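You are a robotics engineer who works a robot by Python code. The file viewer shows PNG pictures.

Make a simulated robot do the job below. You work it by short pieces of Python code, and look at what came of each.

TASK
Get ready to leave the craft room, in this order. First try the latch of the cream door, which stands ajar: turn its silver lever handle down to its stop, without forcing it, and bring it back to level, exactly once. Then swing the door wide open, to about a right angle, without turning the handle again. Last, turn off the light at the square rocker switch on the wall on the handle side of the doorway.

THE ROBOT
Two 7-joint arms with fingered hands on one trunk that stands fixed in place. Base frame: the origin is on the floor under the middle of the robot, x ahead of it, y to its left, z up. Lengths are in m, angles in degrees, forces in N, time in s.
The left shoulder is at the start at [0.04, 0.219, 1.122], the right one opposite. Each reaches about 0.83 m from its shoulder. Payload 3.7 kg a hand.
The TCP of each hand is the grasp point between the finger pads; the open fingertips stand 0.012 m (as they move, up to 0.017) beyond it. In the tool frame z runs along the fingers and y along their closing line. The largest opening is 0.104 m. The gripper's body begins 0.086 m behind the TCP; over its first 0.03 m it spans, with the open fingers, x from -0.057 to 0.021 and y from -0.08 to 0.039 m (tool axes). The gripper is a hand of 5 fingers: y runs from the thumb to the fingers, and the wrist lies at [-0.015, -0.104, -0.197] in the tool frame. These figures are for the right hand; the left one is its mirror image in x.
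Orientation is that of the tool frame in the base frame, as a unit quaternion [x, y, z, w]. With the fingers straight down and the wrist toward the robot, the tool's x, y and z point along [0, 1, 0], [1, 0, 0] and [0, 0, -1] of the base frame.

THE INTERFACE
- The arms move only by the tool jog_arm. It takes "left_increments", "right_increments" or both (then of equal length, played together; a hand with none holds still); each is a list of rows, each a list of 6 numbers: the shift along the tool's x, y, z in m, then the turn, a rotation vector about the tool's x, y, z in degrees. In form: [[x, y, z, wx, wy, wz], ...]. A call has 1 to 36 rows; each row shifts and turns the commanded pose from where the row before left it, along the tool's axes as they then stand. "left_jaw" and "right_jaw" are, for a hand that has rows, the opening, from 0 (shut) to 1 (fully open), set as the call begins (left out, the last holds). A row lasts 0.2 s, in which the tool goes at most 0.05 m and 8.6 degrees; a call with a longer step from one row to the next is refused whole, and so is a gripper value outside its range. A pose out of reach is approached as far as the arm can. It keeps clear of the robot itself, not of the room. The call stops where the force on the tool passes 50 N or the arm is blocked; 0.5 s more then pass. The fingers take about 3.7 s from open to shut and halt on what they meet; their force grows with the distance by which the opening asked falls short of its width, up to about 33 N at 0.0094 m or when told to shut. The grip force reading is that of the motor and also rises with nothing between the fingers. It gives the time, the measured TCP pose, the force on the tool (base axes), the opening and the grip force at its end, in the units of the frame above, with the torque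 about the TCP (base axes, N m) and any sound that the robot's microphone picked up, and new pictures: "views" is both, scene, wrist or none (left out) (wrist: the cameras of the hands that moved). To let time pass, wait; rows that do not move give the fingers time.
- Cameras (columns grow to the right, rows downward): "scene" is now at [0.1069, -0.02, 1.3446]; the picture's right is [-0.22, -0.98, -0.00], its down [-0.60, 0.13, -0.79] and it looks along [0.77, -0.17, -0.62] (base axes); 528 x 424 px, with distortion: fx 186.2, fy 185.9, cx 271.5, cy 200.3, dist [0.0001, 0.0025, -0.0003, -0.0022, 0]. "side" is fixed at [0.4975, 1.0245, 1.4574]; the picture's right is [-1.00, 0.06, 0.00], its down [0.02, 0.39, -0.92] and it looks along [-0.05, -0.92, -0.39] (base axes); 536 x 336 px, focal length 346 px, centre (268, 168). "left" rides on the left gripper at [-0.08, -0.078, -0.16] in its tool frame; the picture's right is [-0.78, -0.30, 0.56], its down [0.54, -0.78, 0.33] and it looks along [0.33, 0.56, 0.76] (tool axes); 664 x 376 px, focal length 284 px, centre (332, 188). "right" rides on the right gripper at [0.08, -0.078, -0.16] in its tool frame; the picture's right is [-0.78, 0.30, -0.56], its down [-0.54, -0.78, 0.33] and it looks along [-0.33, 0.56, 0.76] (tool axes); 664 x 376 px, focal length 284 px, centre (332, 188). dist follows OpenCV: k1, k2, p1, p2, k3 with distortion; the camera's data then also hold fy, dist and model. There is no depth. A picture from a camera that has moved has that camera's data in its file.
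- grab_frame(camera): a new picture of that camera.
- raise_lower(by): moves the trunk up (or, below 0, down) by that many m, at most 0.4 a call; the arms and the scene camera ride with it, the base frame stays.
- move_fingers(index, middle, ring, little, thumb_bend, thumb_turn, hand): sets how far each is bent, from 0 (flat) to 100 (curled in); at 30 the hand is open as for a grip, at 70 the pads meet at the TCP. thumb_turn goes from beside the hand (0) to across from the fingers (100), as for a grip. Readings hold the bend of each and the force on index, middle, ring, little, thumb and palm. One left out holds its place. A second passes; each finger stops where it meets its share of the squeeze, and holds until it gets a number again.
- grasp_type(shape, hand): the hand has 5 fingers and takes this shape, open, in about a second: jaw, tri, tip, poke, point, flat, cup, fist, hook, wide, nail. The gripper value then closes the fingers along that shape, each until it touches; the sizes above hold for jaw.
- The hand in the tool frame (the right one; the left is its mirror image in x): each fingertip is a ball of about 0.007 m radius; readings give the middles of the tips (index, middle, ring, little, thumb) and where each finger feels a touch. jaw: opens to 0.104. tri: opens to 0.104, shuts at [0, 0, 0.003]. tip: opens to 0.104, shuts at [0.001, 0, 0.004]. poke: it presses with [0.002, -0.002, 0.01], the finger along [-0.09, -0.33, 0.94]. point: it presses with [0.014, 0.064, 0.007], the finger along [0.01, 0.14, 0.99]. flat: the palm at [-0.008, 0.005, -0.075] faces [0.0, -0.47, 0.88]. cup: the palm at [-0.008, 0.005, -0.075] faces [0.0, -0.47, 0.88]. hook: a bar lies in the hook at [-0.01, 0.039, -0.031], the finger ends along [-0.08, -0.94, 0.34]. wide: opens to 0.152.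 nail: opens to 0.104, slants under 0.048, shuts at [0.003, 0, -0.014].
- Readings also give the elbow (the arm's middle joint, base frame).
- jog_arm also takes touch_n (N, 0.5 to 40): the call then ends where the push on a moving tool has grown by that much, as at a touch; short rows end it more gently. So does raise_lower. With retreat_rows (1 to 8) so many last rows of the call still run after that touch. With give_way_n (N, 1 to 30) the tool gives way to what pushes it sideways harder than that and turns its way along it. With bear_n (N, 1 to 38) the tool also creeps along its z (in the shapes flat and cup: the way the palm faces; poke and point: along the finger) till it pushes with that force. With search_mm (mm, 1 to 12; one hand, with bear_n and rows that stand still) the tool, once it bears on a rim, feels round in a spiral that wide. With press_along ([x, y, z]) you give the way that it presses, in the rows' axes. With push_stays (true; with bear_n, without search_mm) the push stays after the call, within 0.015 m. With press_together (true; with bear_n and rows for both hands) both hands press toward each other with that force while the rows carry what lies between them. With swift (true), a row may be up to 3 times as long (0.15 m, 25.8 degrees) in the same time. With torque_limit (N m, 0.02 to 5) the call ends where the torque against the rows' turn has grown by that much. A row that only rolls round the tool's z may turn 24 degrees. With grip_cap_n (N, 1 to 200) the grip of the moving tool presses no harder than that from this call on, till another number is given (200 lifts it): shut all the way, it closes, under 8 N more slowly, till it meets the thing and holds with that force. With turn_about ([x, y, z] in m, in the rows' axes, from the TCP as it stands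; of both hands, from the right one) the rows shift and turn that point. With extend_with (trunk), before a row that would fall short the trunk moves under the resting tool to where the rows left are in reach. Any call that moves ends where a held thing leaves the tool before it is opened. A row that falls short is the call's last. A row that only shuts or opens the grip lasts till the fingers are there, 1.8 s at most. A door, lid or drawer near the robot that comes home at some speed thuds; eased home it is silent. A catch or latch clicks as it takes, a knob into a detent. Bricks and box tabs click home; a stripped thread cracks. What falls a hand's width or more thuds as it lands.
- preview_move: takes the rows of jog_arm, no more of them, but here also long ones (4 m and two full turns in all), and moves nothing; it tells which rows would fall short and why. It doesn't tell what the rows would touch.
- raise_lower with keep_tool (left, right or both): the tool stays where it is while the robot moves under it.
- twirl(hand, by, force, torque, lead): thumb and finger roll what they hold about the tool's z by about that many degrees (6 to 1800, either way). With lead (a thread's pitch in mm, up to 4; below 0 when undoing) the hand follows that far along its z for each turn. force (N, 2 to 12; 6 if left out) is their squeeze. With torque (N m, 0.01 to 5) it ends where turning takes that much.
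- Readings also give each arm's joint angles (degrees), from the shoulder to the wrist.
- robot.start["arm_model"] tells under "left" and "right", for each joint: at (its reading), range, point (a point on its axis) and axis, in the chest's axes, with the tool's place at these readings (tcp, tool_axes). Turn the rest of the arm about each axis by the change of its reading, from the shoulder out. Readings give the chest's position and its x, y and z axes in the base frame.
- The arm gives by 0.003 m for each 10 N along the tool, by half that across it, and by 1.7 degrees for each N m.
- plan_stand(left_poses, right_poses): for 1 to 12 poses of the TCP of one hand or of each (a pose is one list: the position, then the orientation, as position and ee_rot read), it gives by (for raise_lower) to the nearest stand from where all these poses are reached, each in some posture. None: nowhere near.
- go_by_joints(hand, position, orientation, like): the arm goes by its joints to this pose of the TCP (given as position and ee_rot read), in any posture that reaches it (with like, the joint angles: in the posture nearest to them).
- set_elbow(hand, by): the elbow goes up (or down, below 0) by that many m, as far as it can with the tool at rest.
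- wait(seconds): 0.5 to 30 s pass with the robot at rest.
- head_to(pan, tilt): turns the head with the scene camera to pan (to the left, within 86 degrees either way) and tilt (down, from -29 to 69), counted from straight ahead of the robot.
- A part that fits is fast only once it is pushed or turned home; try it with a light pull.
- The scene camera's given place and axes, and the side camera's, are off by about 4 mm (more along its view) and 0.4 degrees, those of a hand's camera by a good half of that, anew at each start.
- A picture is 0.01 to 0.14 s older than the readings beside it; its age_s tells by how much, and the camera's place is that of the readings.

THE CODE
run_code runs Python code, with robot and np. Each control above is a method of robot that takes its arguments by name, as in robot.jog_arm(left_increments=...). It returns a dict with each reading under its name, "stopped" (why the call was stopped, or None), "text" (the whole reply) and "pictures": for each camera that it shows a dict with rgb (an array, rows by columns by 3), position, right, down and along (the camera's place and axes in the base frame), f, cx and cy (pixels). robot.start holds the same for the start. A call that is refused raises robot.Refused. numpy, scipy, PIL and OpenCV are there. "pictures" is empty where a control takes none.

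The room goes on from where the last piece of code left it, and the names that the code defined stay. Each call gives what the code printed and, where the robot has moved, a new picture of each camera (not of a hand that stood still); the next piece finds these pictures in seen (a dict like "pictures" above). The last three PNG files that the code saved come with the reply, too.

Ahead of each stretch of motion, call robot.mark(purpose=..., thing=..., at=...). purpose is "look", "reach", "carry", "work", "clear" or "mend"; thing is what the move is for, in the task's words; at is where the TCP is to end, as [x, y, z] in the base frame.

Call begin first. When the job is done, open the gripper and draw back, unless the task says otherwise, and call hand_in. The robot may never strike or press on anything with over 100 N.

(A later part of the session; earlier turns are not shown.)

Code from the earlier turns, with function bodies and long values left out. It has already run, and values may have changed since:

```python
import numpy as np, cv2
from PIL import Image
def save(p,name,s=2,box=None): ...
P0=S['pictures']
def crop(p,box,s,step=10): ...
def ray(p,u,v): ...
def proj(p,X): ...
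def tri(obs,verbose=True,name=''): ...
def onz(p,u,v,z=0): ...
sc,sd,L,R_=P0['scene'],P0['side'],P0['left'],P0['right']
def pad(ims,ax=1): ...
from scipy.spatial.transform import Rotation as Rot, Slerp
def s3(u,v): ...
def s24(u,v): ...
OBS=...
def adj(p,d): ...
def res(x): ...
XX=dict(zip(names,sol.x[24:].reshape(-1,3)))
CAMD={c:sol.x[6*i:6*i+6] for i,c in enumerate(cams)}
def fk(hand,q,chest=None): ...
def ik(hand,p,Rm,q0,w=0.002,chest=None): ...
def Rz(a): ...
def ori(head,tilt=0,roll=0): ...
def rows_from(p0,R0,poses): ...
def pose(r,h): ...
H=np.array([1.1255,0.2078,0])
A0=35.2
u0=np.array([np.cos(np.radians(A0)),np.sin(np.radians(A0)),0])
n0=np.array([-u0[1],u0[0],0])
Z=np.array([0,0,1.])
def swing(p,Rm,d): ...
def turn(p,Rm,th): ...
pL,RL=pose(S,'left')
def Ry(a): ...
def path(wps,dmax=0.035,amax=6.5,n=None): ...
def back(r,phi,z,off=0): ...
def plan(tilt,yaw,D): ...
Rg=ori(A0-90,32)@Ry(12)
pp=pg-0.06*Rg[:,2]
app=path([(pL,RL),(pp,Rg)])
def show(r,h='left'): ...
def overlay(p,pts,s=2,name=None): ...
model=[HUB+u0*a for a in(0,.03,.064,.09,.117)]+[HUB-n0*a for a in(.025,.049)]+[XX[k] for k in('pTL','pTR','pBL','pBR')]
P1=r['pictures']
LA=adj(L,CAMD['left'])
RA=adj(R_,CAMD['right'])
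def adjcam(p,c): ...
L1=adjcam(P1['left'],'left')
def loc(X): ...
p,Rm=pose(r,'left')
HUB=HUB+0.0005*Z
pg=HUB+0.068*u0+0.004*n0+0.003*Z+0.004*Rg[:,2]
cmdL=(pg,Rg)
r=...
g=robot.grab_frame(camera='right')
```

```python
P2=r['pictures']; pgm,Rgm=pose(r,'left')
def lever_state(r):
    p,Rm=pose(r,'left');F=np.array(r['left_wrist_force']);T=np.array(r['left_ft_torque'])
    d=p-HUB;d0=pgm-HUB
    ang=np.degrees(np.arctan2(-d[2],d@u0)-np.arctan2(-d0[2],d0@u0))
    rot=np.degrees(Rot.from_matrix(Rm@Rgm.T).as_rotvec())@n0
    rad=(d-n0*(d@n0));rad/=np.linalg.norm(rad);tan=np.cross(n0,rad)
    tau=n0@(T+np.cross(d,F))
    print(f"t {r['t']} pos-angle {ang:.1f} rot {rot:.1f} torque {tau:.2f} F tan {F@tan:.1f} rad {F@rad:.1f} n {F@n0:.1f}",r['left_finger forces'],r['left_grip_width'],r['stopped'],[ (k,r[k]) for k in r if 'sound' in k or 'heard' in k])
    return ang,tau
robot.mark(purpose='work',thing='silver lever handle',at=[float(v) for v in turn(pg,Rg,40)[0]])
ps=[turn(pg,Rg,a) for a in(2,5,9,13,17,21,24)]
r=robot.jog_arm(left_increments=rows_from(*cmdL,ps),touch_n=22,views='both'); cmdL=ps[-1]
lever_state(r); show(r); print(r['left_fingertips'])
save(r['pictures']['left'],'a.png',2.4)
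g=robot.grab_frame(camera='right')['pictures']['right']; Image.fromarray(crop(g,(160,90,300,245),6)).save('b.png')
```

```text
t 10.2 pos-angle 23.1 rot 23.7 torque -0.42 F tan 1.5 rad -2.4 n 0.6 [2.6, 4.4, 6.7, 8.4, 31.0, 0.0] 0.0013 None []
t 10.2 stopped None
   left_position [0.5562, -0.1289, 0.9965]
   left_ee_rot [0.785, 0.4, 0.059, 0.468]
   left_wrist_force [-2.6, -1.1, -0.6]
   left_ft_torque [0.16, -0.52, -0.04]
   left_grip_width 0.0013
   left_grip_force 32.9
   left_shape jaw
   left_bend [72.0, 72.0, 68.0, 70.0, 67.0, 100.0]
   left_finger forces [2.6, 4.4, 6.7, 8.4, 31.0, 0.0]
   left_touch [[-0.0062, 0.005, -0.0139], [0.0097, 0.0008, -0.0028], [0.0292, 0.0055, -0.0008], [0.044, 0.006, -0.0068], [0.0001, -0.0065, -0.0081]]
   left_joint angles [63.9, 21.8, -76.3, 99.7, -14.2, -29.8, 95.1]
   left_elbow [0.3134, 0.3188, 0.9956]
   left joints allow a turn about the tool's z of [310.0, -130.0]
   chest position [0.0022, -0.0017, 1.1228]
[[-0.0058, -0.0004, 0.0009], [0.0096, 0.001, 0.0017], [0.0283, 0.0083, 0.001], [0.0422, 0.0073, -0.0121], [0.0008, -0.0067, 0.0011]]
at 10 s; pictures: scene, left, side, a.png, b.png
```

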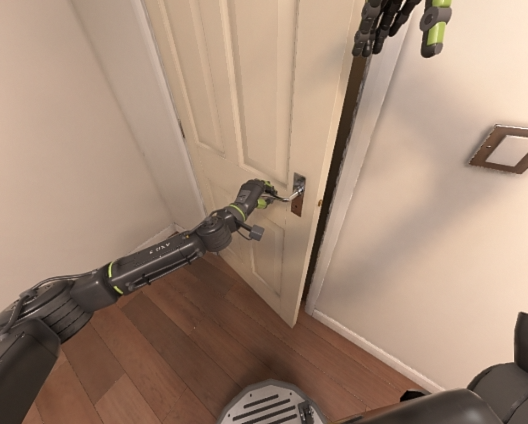

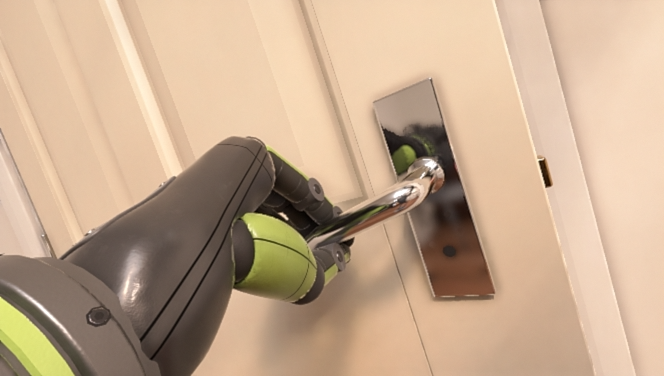

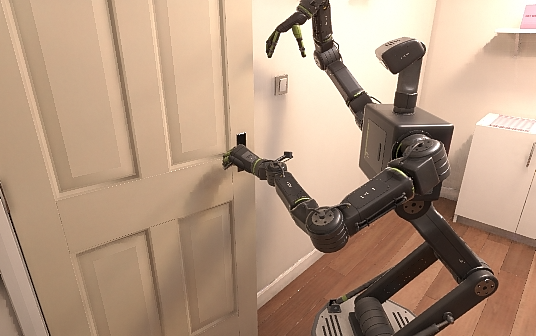

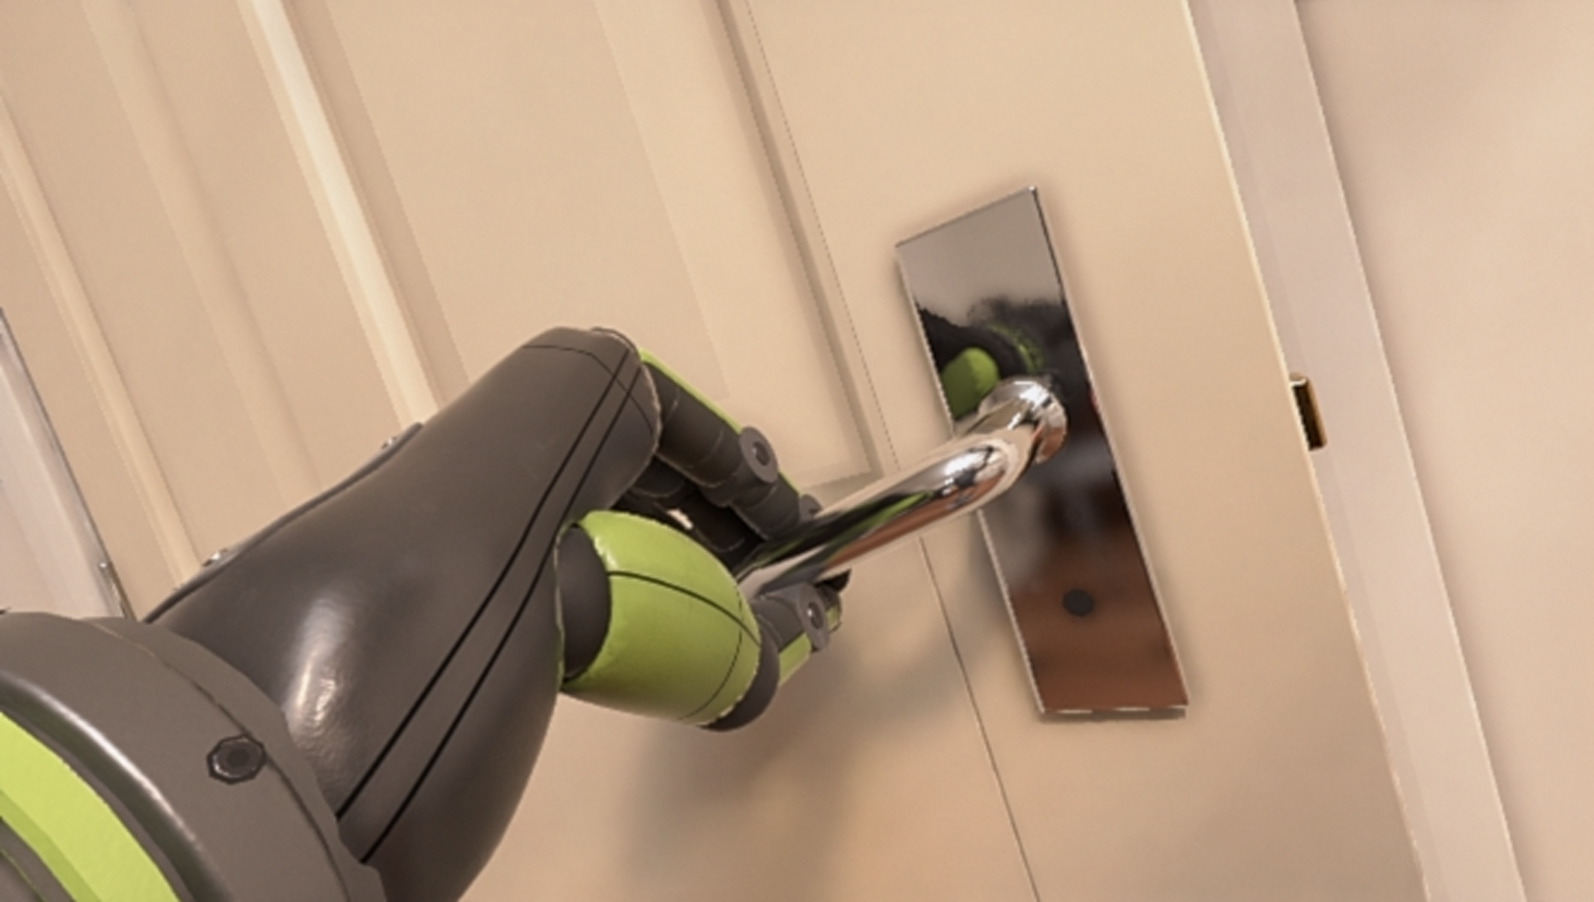

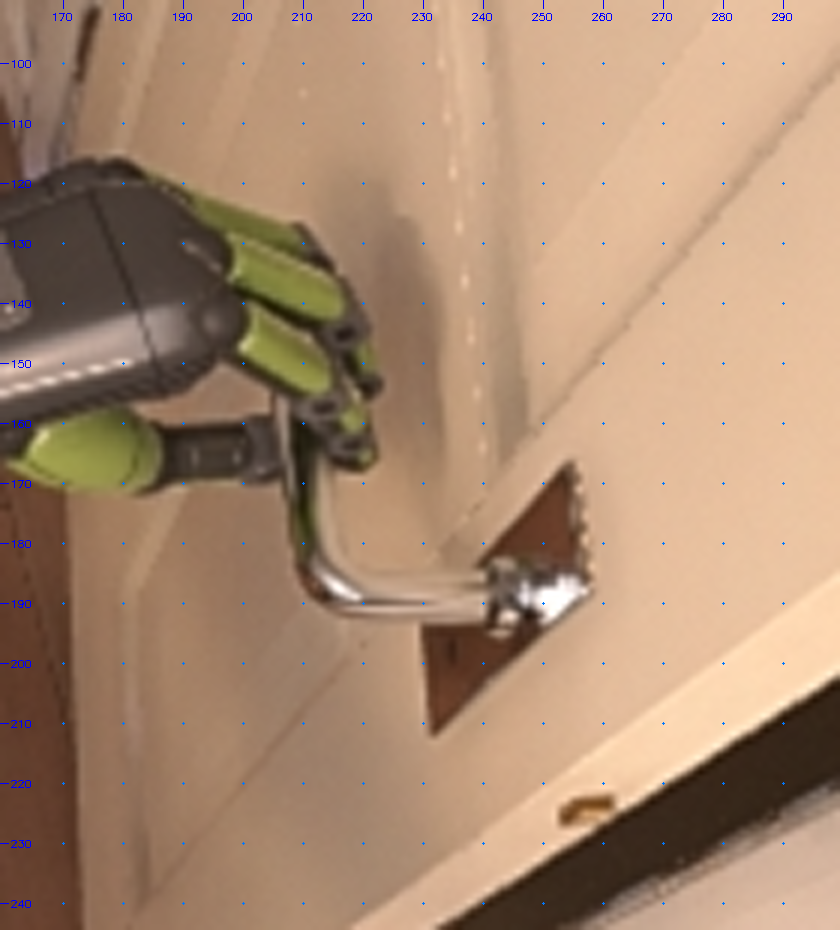

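```python
P3=r['pictures']
ps=[turn(pg,Rg,a) for a in(26,29,32,34.5,36.5,38,39.5,41,42)]
r=robot.jog_arm(left_increments=rows_from(*cmdL,ps),touch_n=6,views='both'); cmdL=ps[-1]
lever_state(r); show(r); print(r['left_fingertips'])
save(r['pictures']['left'],'a.png',2.4)
g=robot.grab_frame(camera='right')['pictures']['right']; Image.fromarray(crop(g,(160,90,300,245),6)).save('b.png')
```

```text
t 12.4 pos-angle 40.9 rot 41.7 torque -0.34 F tan 1.7 rad -1.7 n 0.6 [4.0, 4.7, 6.0, 8.4, 32.0, 0.1] 0.0004 None []
t 12.4 stopped None
   left_position [0.5481, -0.1333, 0.9781]
   left_ee_rot [0.741, 0.461, -0.078, 0.482]
   left_wrist_force [-2.3, -0.9, -0.2]
   left_ft_torque [0.18, -0.42, 0.0]
   left_grip_width 0.0004
   left_grip_force 32.9
   left_shape jaw
   left_bend [72.0, 72.0, 68.0, 70.0, 68.0, 100.0]
   left_finger forces [4.0, 4.7, 6.0, 8.4, 32.0, 0.1]
   left_touch [[-0.0053, 0.0052, -0.0147], [0.01, 0.0009, -0.002], [0.0309, 0.0064, -0.0011], [0.043, 0.0054, -0.0078], [-0.0002, -0.0056, -0.007]]
   left_joint angles [59.5, 20.9, -73.3, 99.1, -8.7, -29.6, 103.5]
   left_elbow [0.3045, 0.3144, 0.9741]
   left joints allow a turn about the tool's z of [310.0, -160.0]
   chest position [0.0011, -0.0011, 1.1216]
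[[-0.0053, 0.0003, 0.002], [0.0116, 0.0014, 0.0024], [0.0283, 0.0083, 0.001], [0.0436, 0.0075, -0.0106], [0.0008, -0.0067, 0.0011]]
at 12 s; pictures: scene, left, side, a.png, b.png
```

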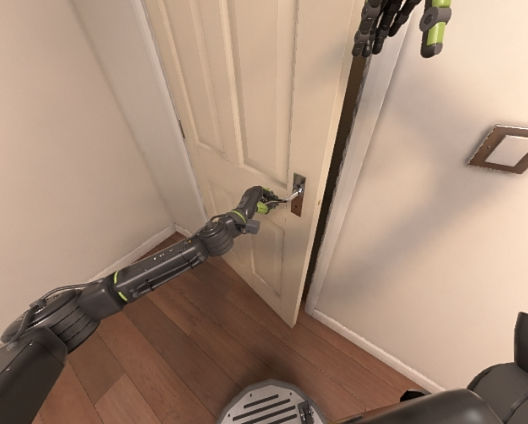

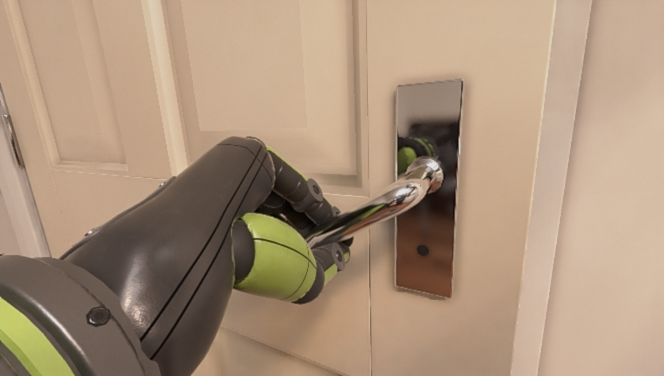

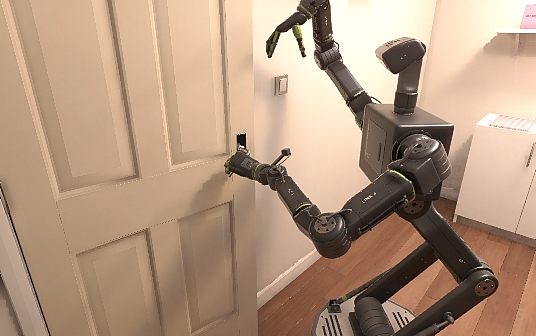

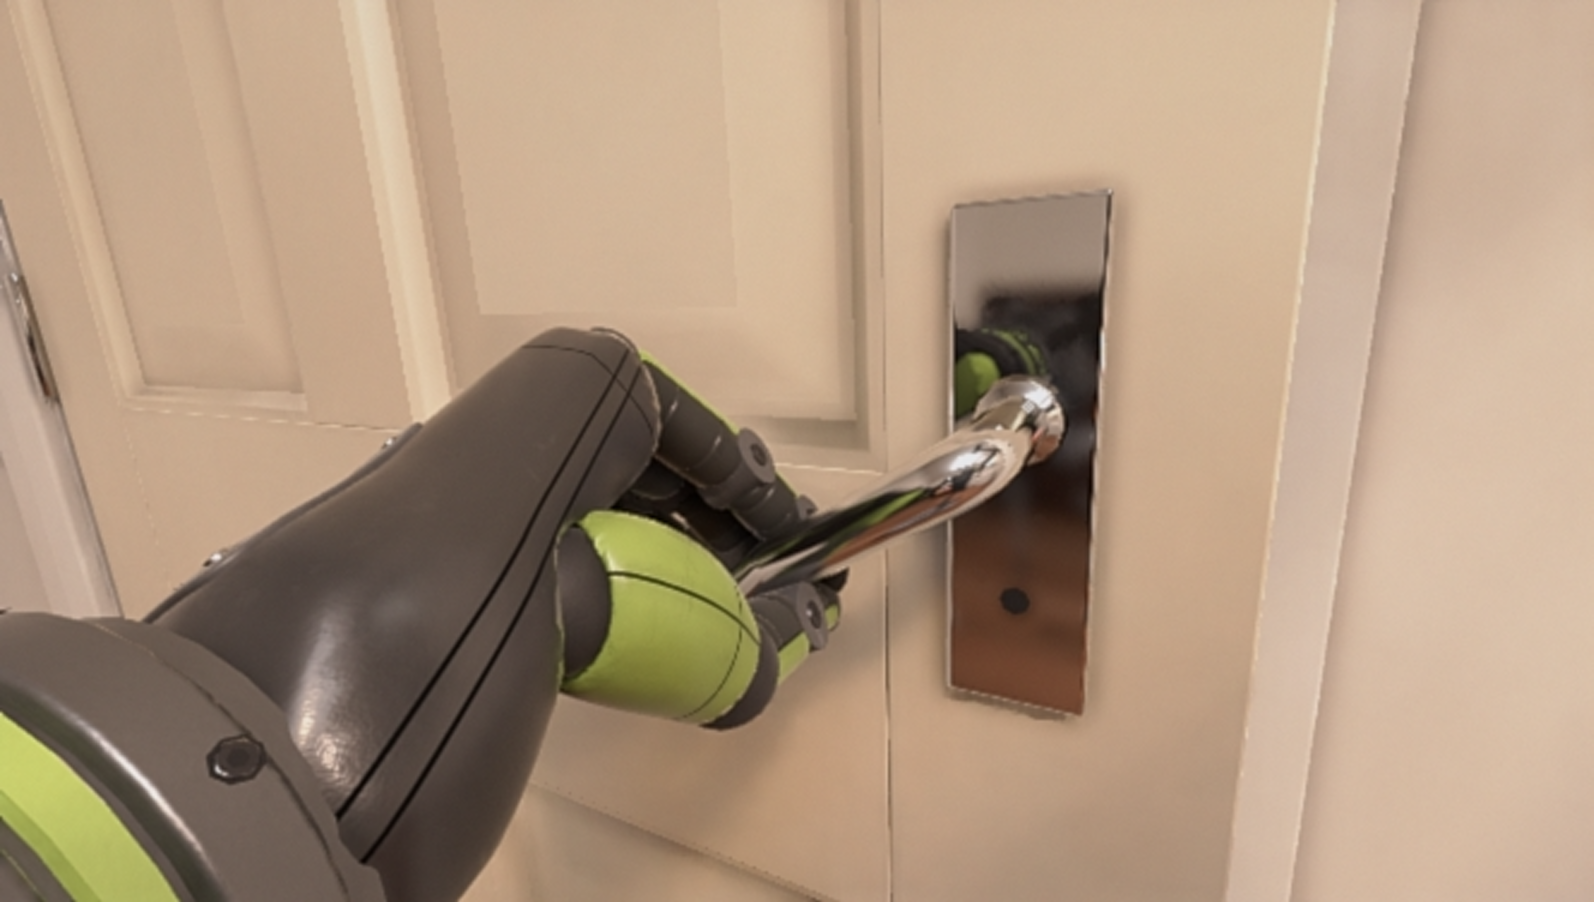

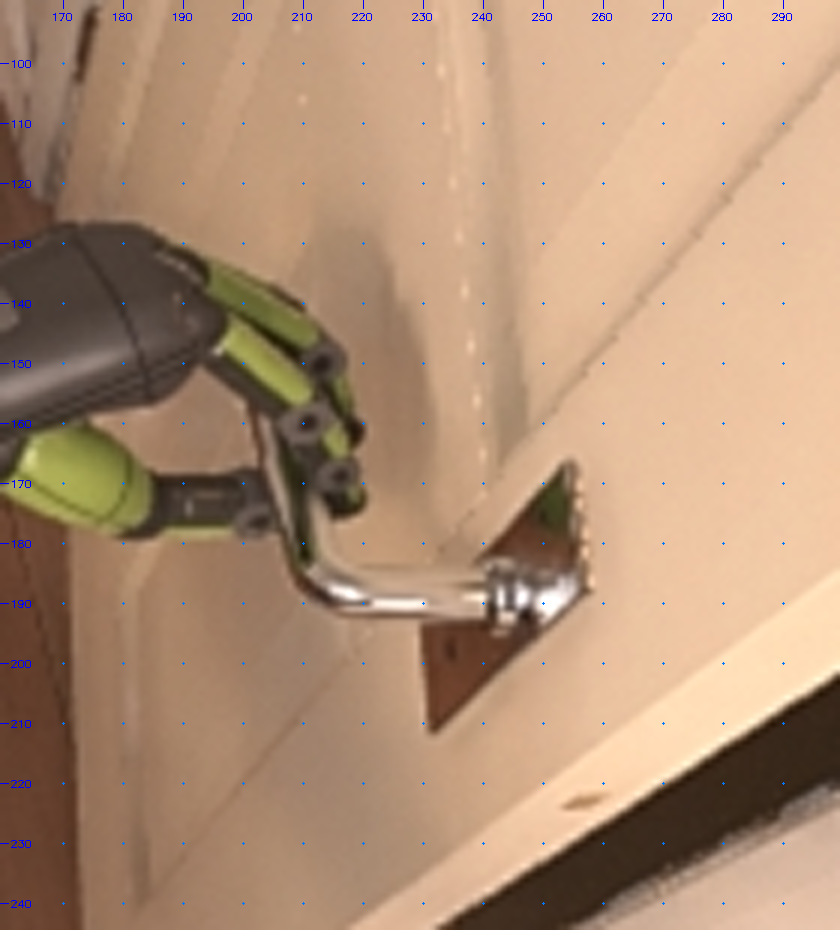

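```python
P4=r['pictures']
ps=[turn(pg,Rg,a) for a in np.arange(43,49.1,1)]
r=robot.jog_arm(left_increments=rows_from(*cmdL,ps),touch_n=3.5,views='both'); cmdL=ps[-1]
lever_state(r); show(r); print(r['left_fingertips'])
save(r['pictures']['left'],'a.png',2.4)
g=robot.grab_frame(camera='right')['pictures']['right']; Image.fromarray(crop(g,(160,90,300,245),6)).save('b.png')
```

```text
t 14.5 pos-angle 46.6 rot 47.4 torque -0.55 F tan 0.8 rad -2.5 n -0.8 [4.0, 5.5, 6.3, 11.7, 32.3, 0.0] 0.0001 stopped in row 7 (left hand): the force on the tool changed by as much as was asked; the commanded pose now lies on the row's line, as far along as the tool got []
t 14.5 stopped stopped in row 7 (left hand): the force on the tool changed by as much as was asked; the commanded pose now lies on the row's line, as far along as the tool got
   left_position [0.5439, -0.1365, 0.974]
   left_ee_rot [0.723, 0.479, -0.12, 0.483]
   left_wrist_force [-1.5, -2.0, 1.2]
   left_ft_torque [0.26, -0.55, 0.04]
   left_grip_width 0.0001
   left_grip_force 33.0
   left_shape jaw
   left_bend [72.0, 72.0, 68.0, 69.0, 68.0, 100.0]
   left_finger forces [4.0, 5.5, 6.3, 11.7, 32.3, 0.0]
   left_touch [[-0.0057, 0.0048, -0.0152], [0.0121, 0.0017, -0.004], [0.0304, 0.006, -0.0023], [0.044, 0.0065, -0.0079], [0.0008, -0.0053, -0.0075]]
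   left_joint angles [58.0, 20.4, -72.0, 99.1, -6.1, -29.9, 105.1]
   left_elbow [0.2997, 0.3103, 0.9678]
   left joints allow a turn about the tool's z of [320.0, -160.0]
   chest position [0.0013, -0.0012, 1.1216]
   stopped in row 7 (left hand) the force on the tool changed by as much as was asked; the commanded pose now lies on the row's line, as far along as the tool got
[[-0.0054, 0.0002, 0.0006], [0.0117, 0.0013, 0.0025], [0.0283, 0.0083, 0.001], [0.044, 0.0084, -0.0112], [0.0017, -0.0066, 0.0007]]
at 14 s; pictures: scene, left, side, a.png, b.png
```

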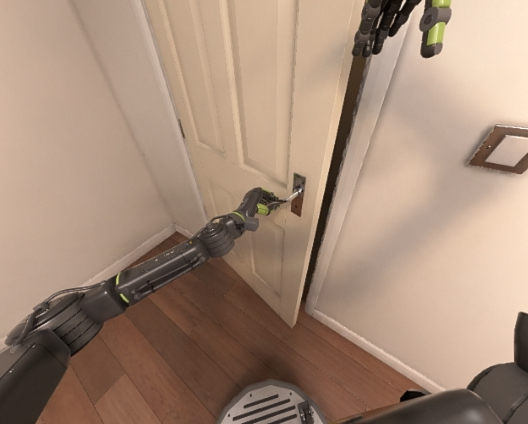

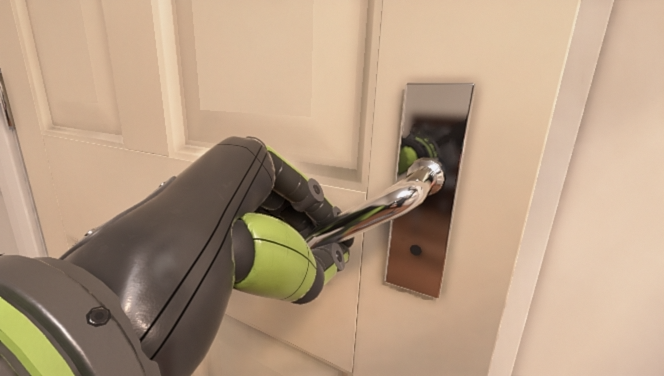

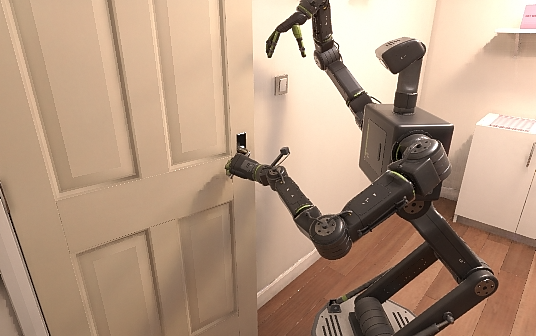

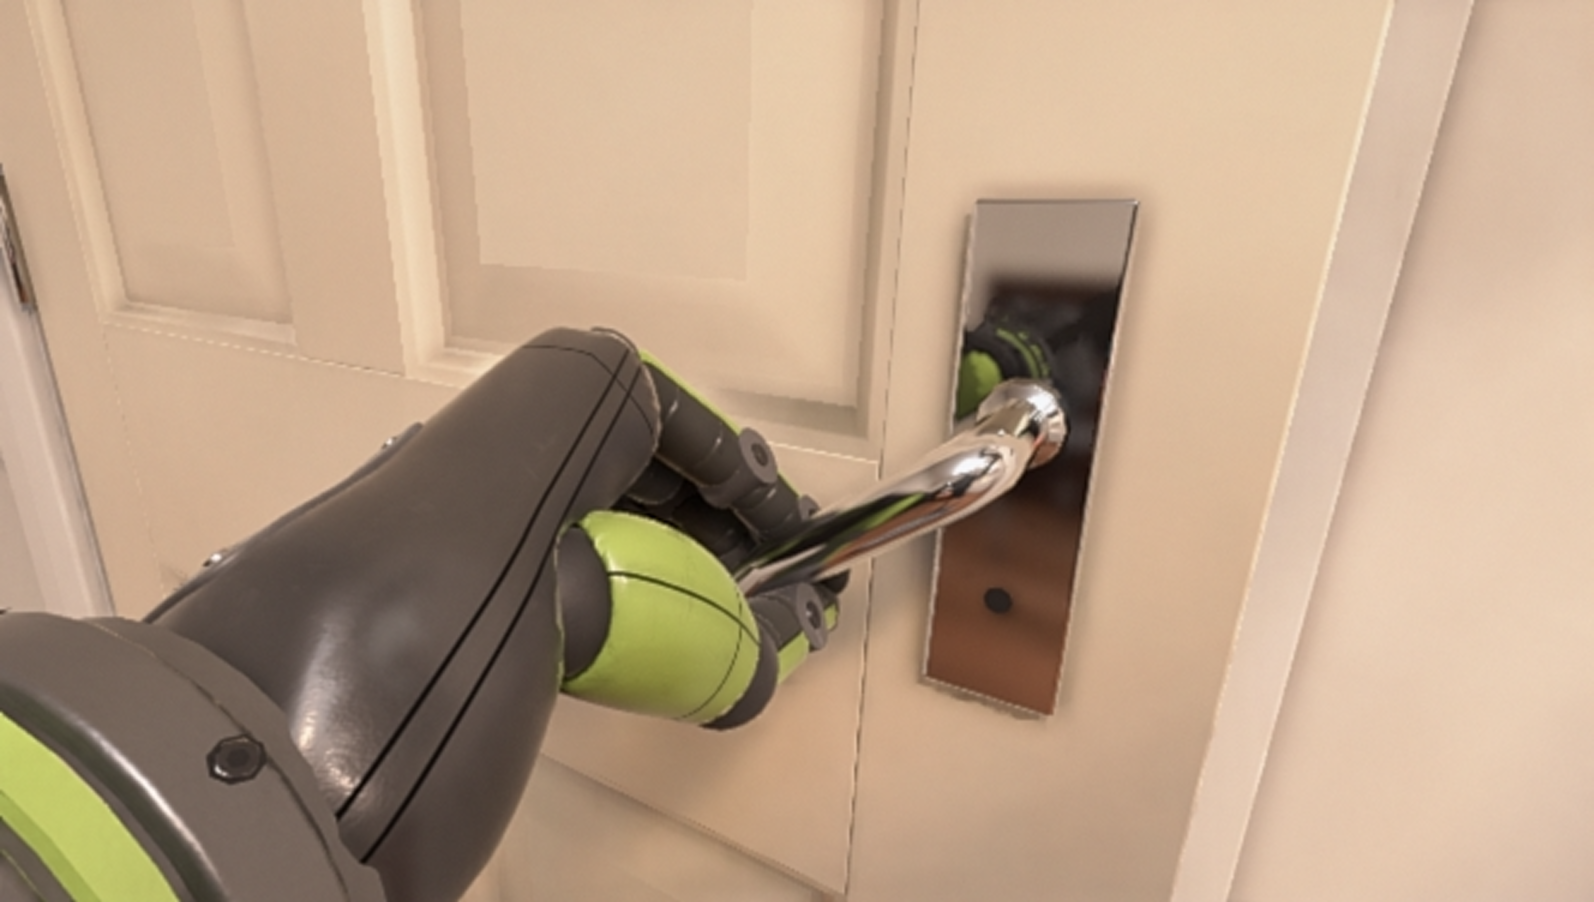

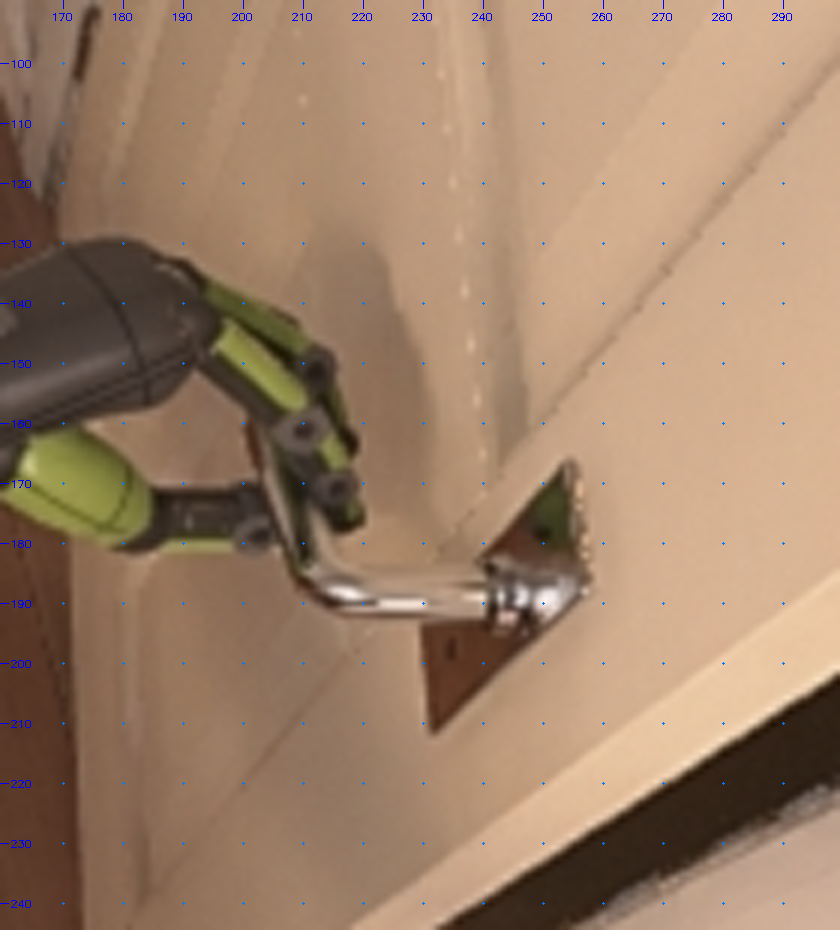

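```python
P5=r['pictures']
ps=[turn(pg,Rg,a) for a in (48.25,49)]
r=robot.jog_arm(left_increments=rows_from(*turn(pg,Rg,47.5),ps),touch_n=6,views='wrist'); cmdL=ps[-1]
lever_state(r); show(r); print(r['left_fingertips'])
P6=r['pictures']
Image.fromarray(pad([pad([crop(P[ 'left'],(290,130,480,280),4) for P in (P2,P4)]),pad([crop(P['left'],(290,130,480,280),4) for P in (P5,P6)])],0)).save('a.png')
```

```text
t 15.2 pos-angle 46.3 rot 48.6 torque -0.84 F tan -0.8 rad -4.4 n -0.4 [4.2, 6.0, 7.2, 14.5, 32.6, 0.0] 0.0 None []
t 15.2 stopped None
   left_position [0.5438, -0.136, 0.9743]
   left_ee_rot [0.719, 0.483, -0.129, 0.483]
   left_wrist_force [-1.9, -1.8, 3.6]
   left_ft_torque [0.4, -0.68, 0.06]
   left_grip_width 0.0
   left_grip_force 32.8
   left_shape jaw
   left_bend [72.0, 72.0, 68.0, 69.0, 68.0, 100.0]
   left_finger forces [4.2, 6.0, 7.2, 14.5, 32.6, 0.0]
   left_touch [[-0.0059, 0.0051, -0.0143], [0.0124, 0.0021, -0.0046], [0.0301, 0.006, -0.0012], [0.0445, 0.0083, -0.0069], [0.0001, -0.0057, -0.0073]]
   left_joint angles [57.9, 20.3, -71.8, 99.1, -5.3, -30.1, 105.5]
   left_elbow [0.2997, 0.3103, 0.9678]
   left joints allow a turn about the tool's z of [320.0, -160.0]
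   chest position [0.0008, -0.001, 1.1216]
[[-0.0054, 0.0002, 0.0006], [0.0117, 0.0013, 0.0025], [0.0283, 0.0083, 0.001], [0.0426, 0.0104, -0.0112], [0.0016, -0.0071, 0.0012]]
at 15 s; pictures: scene, side, a.png
```

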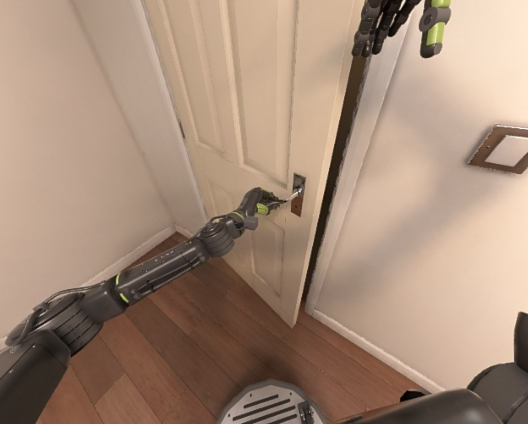

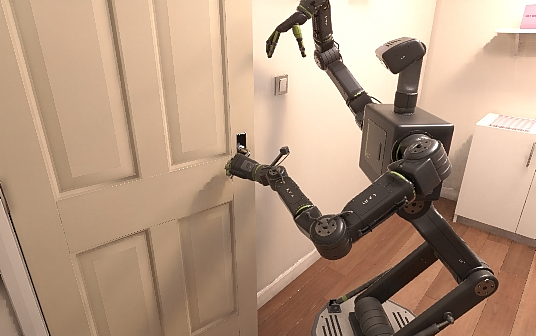

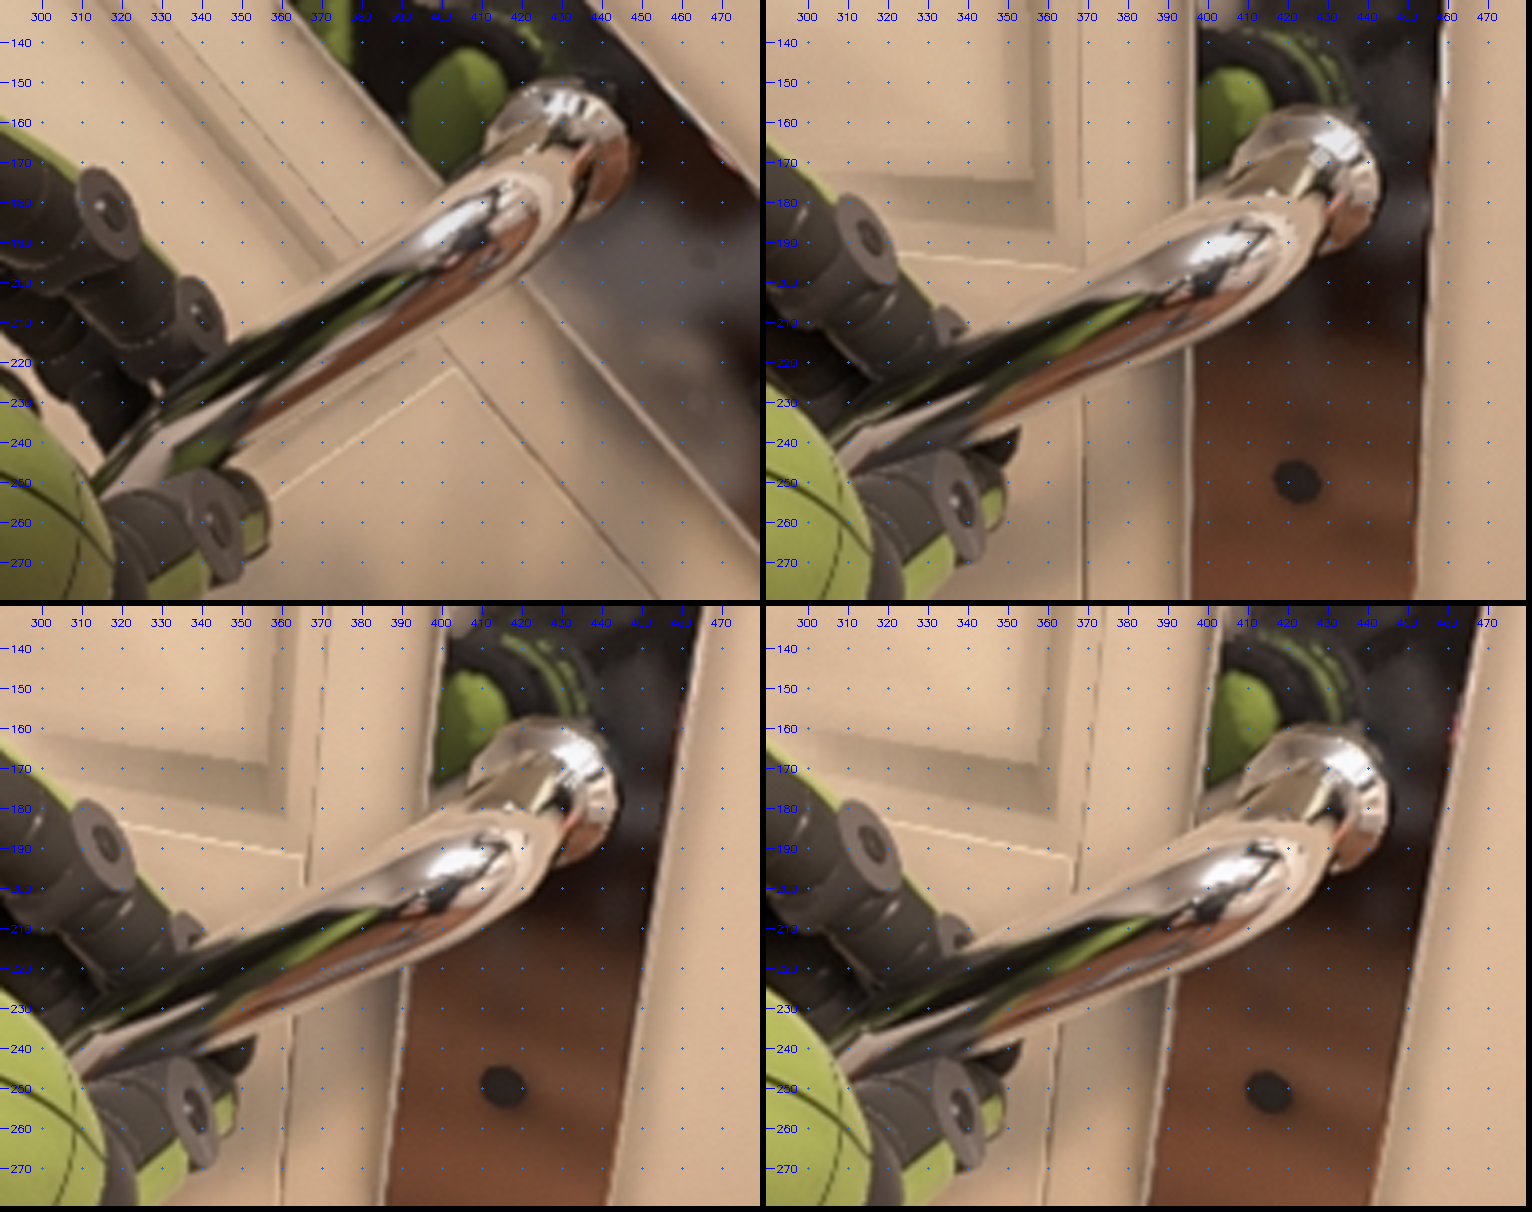

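```python
robot.mark(purpose='work',thing='silver lever handle',at=[float(v) for v in pg])
ps=[turn(pg,Rg,a) for a in(47,43,38,32,26,20,14,9,5,2,0.5)]
r=robot.jog_arm(left_increments=rows_from(*cmdL,ps),views='both'); cmdL=ps[-1]
lever_state(r); show(r); print(r['left_fingertips'])
P7=r['pictures']
dd=1.0
mod=[swing(X,np.eye(3),dd)[0] for X in [HUB,HUB+.063*u0+.0045*n0+.004*Z,HUB+.03*u0+.002*n0+.002*Z,HUB+.117*u0-.001*Z]+[XX[k] for k in('pTL','pTR','pBL','pBR')]]
overlay(adjcam(P7['left'],'left'),mod,2.4,'a.png')
g=robot.grab_frame(camera='right')['pictures']['right']; Image.fromarray(crop(g,(160,90,300,245),6)).save('b.png')
```

```text
t 17.7 pos-angle 7.1 rot 2.1 torque 0.57 F tan 9.4 rad -7.0 n 0.5 [2.6, 5.2, 4.9, 1.2, 36.1, 0.0] 0.0 None [('heard', 'thud')]
t 17.7 stopped None
   left_position [0.5604, -0.1252, 1.0142]
   left_ee_rot [0.816, 0.315, 0.22, 0.432]
   left_wrist_force [-6.6, -4.1, -8.8]
   left_ft_torque [-0.12, -0.16, -0.09]
   left_grip_width 0.0
   left_grip_force 32.6
   left_shape jaw
   left_bend [72.0, 72.0, 70.0, 71.0, 68.0, 100.0]
   left_finger forces [2.6, 5.2, 4.9, 1.2, 36.1, 0.0]
   left_touch [[-0.0056, 0.0055, -0.0163], [0.0108, 0.0009, -0.0041], [0.0284, 0.0033, -0.0017], [0.0426, 0.0018, -0.008], [-0.0005, -0.0055, -0.0061]]
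   left_joint angles [69.4, 22.5, -81.1, 100.9, -21.2, -30.8, 85.2]
   left_elbow [0.3211, 0.3221, 1.019]
   left joints allow a turn about the tool's z of [260.0, -110.0]
   chest position [0.0028, -0.002, 1.1216]
   heard thud
[[-0.0061, -0.0004, 0.0003], [0.0126, -0.0003, 0.0014], [0.0277, 0.0067, 0.001], [0.0434, 0.0062, -0.0115], [0.0016, -0.0071, 0.0012]]
at 18 s; pictures: scene, left, side, a.png, b.png
```

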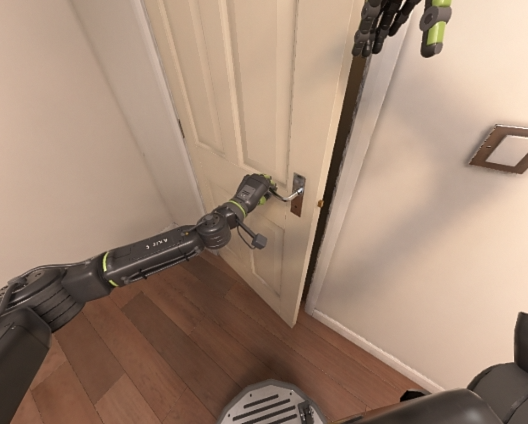

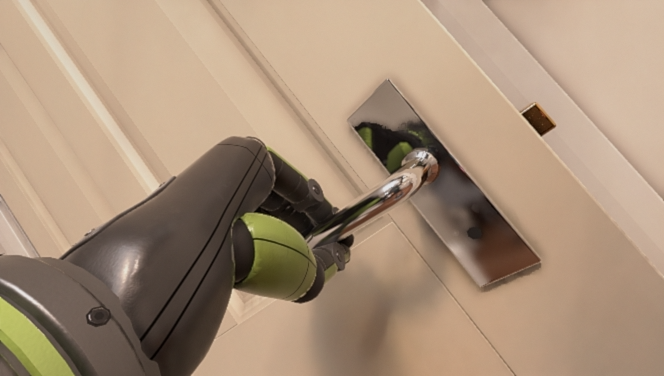

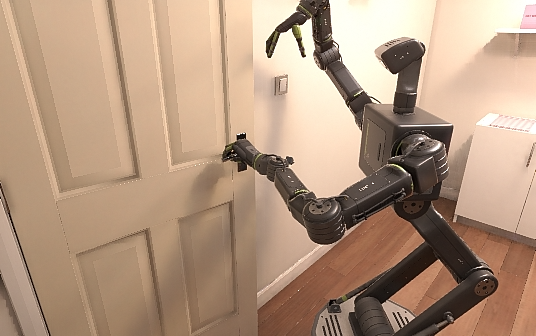

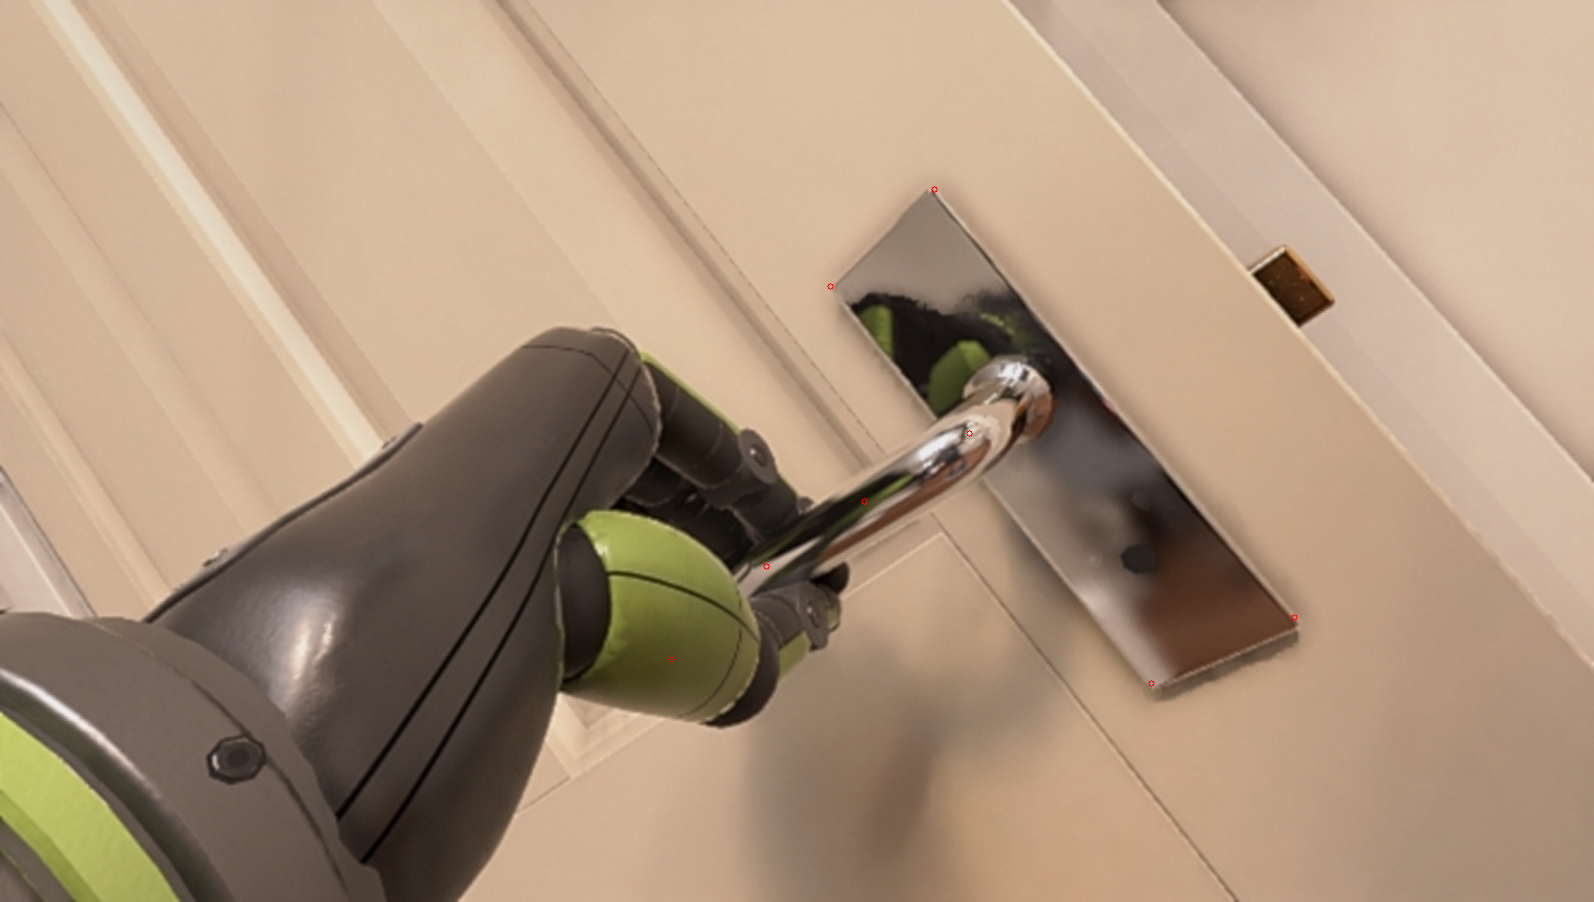

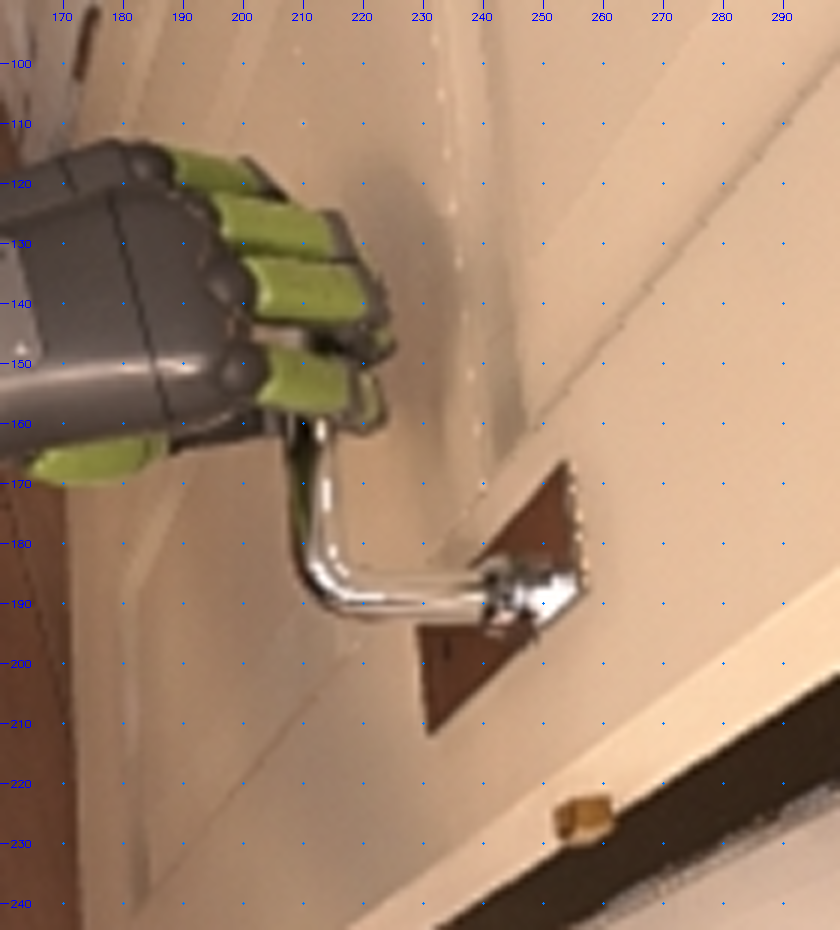

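```python
pm,Rm0=pose(r,'left')
pref=pm-0.0008*Z-0.0005*u0; Rref=Rm0.copy()
def door_state(r):
    p,Rm=pose(r,'left');F=np.array(r['left_wrist_force']);T=np.array(r['left_ft_torque'])
    a=lambda v:np.degrees(np.arctan2(H[1]-v[1],H[0]-v[0]))
    d=a(pref)-a(p); pe,Re=swing(pref,Rref,d); u=Rz(-d)@u0;n=Rz(-d)@n0
    hub=swing(HUB,Rm,d+1)[0]
    rv=np.degrees(Rot.from_matrix(Rm@Re.T).as_rotvec())
    print(f"t {r['t']} d {d:.1f} du {(p-pe)@u*1e3:.1f} dz {(p-pe)[2]*1e3:.1f} rot u/n/z {rv@u:.1f} {rv@n:.1f} {rv[2]:.1f} F u {F@u:.1f} n {F@n:.1f} z {F[2]:.1f} lever torque {n@(T+np.cross(p-hub,F)):.2f}",r['left_finger forces'],r['left_joint angles'],r['left_elbow'],r['stopped'],r.get('heard'))
    return d
def prof(total,step,ramp=3):
    n=int(np.ceil(abs(total)/step))+ramp-1
    w=np.minimum(1,np.minimum(np.arange(1,n+1),np.arange(n,0,-1))/ramp); return np.cumsum(w)/w.sum()*total
print(robot.preview_move(left_increments=rows_from(pm,Rm0,[swing(pref,Rref,d) for d in prof(43,1.5)]))['text'].split('\n')[0])
robot.mark(purpose='work',thing='cream door',at=[float(v) for v in swing(pref,Rref,42)[0]])
off=-0.002*Z-0.0015*u0
ps=[swing(pm+off*min(1,(i+1)/2),Rm0,d) for i,d in enumerate(prof(12,1.5))]
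r=robot.jog_arm(left_increments=rows_from(pm,Rm0,ps),views='none')
d=door_state(r)
```

```text
every row is in reach
t 20.1 d 12.1 du 0.4 dz 1.0 rot u/n/z -0.4 -0.2 0.6 F u -3.5 n 1.0 z -5.4 lever torque 0.29 [3.8, 6.7, 4.8, 1.3, 8.4, 0.0] [59.3, 48.4, -69.9, 115.1, -24.5, -5.2, 89.3] [0.2366, 0.4449, 1.0138] None None
at 20 s; pictures: scene, left, side
```

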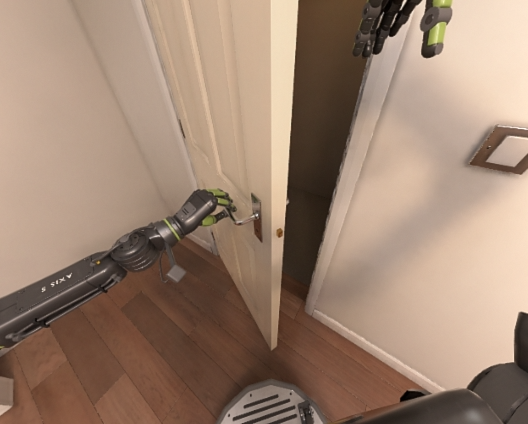

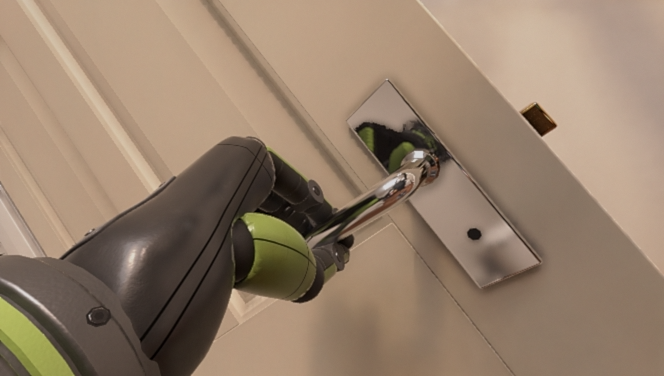

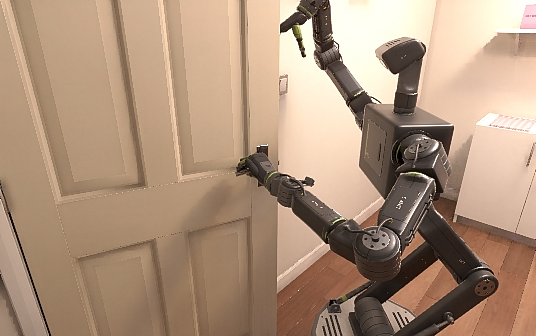

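```python
pm,Rm0=pose(r,'left')
print(robot.preview_move(left_increments=rows_from(pm,Rm0,[swing(pm,Rm0,x) for x in prof(42.5-d,1.5)]))['text'].split('\n')[0])
off=-0.001*Z-0.0007*(Rz(-d)@u0)
ps=[swing(pm+off*min(1,(i+1)/3),Rm0,x) for i,x in enumerate(prof(29-d,1.5))]
r=robot.jog_arm(left_increments=rows_from(pm,Rm0,ps),views='none')
d=door_state(r)
```

```text
every row is in reach
t 23.3 d 29.1 du -0.3 dz 3.1 rot u/n/z -0.4 -0.3 0.7 F u -6.3 n 1.1 z -5.4 lever torque 0.25 [4.5, 0.0, 5.3, 0.2, 7.7, 0.0] [41.5, 66.9, -44.1, 97.6, -11.8, 50.8, 83.1] [0.139, 0.5061, 1.0303] None None
at 23 s; pictures: scene, left, side
```

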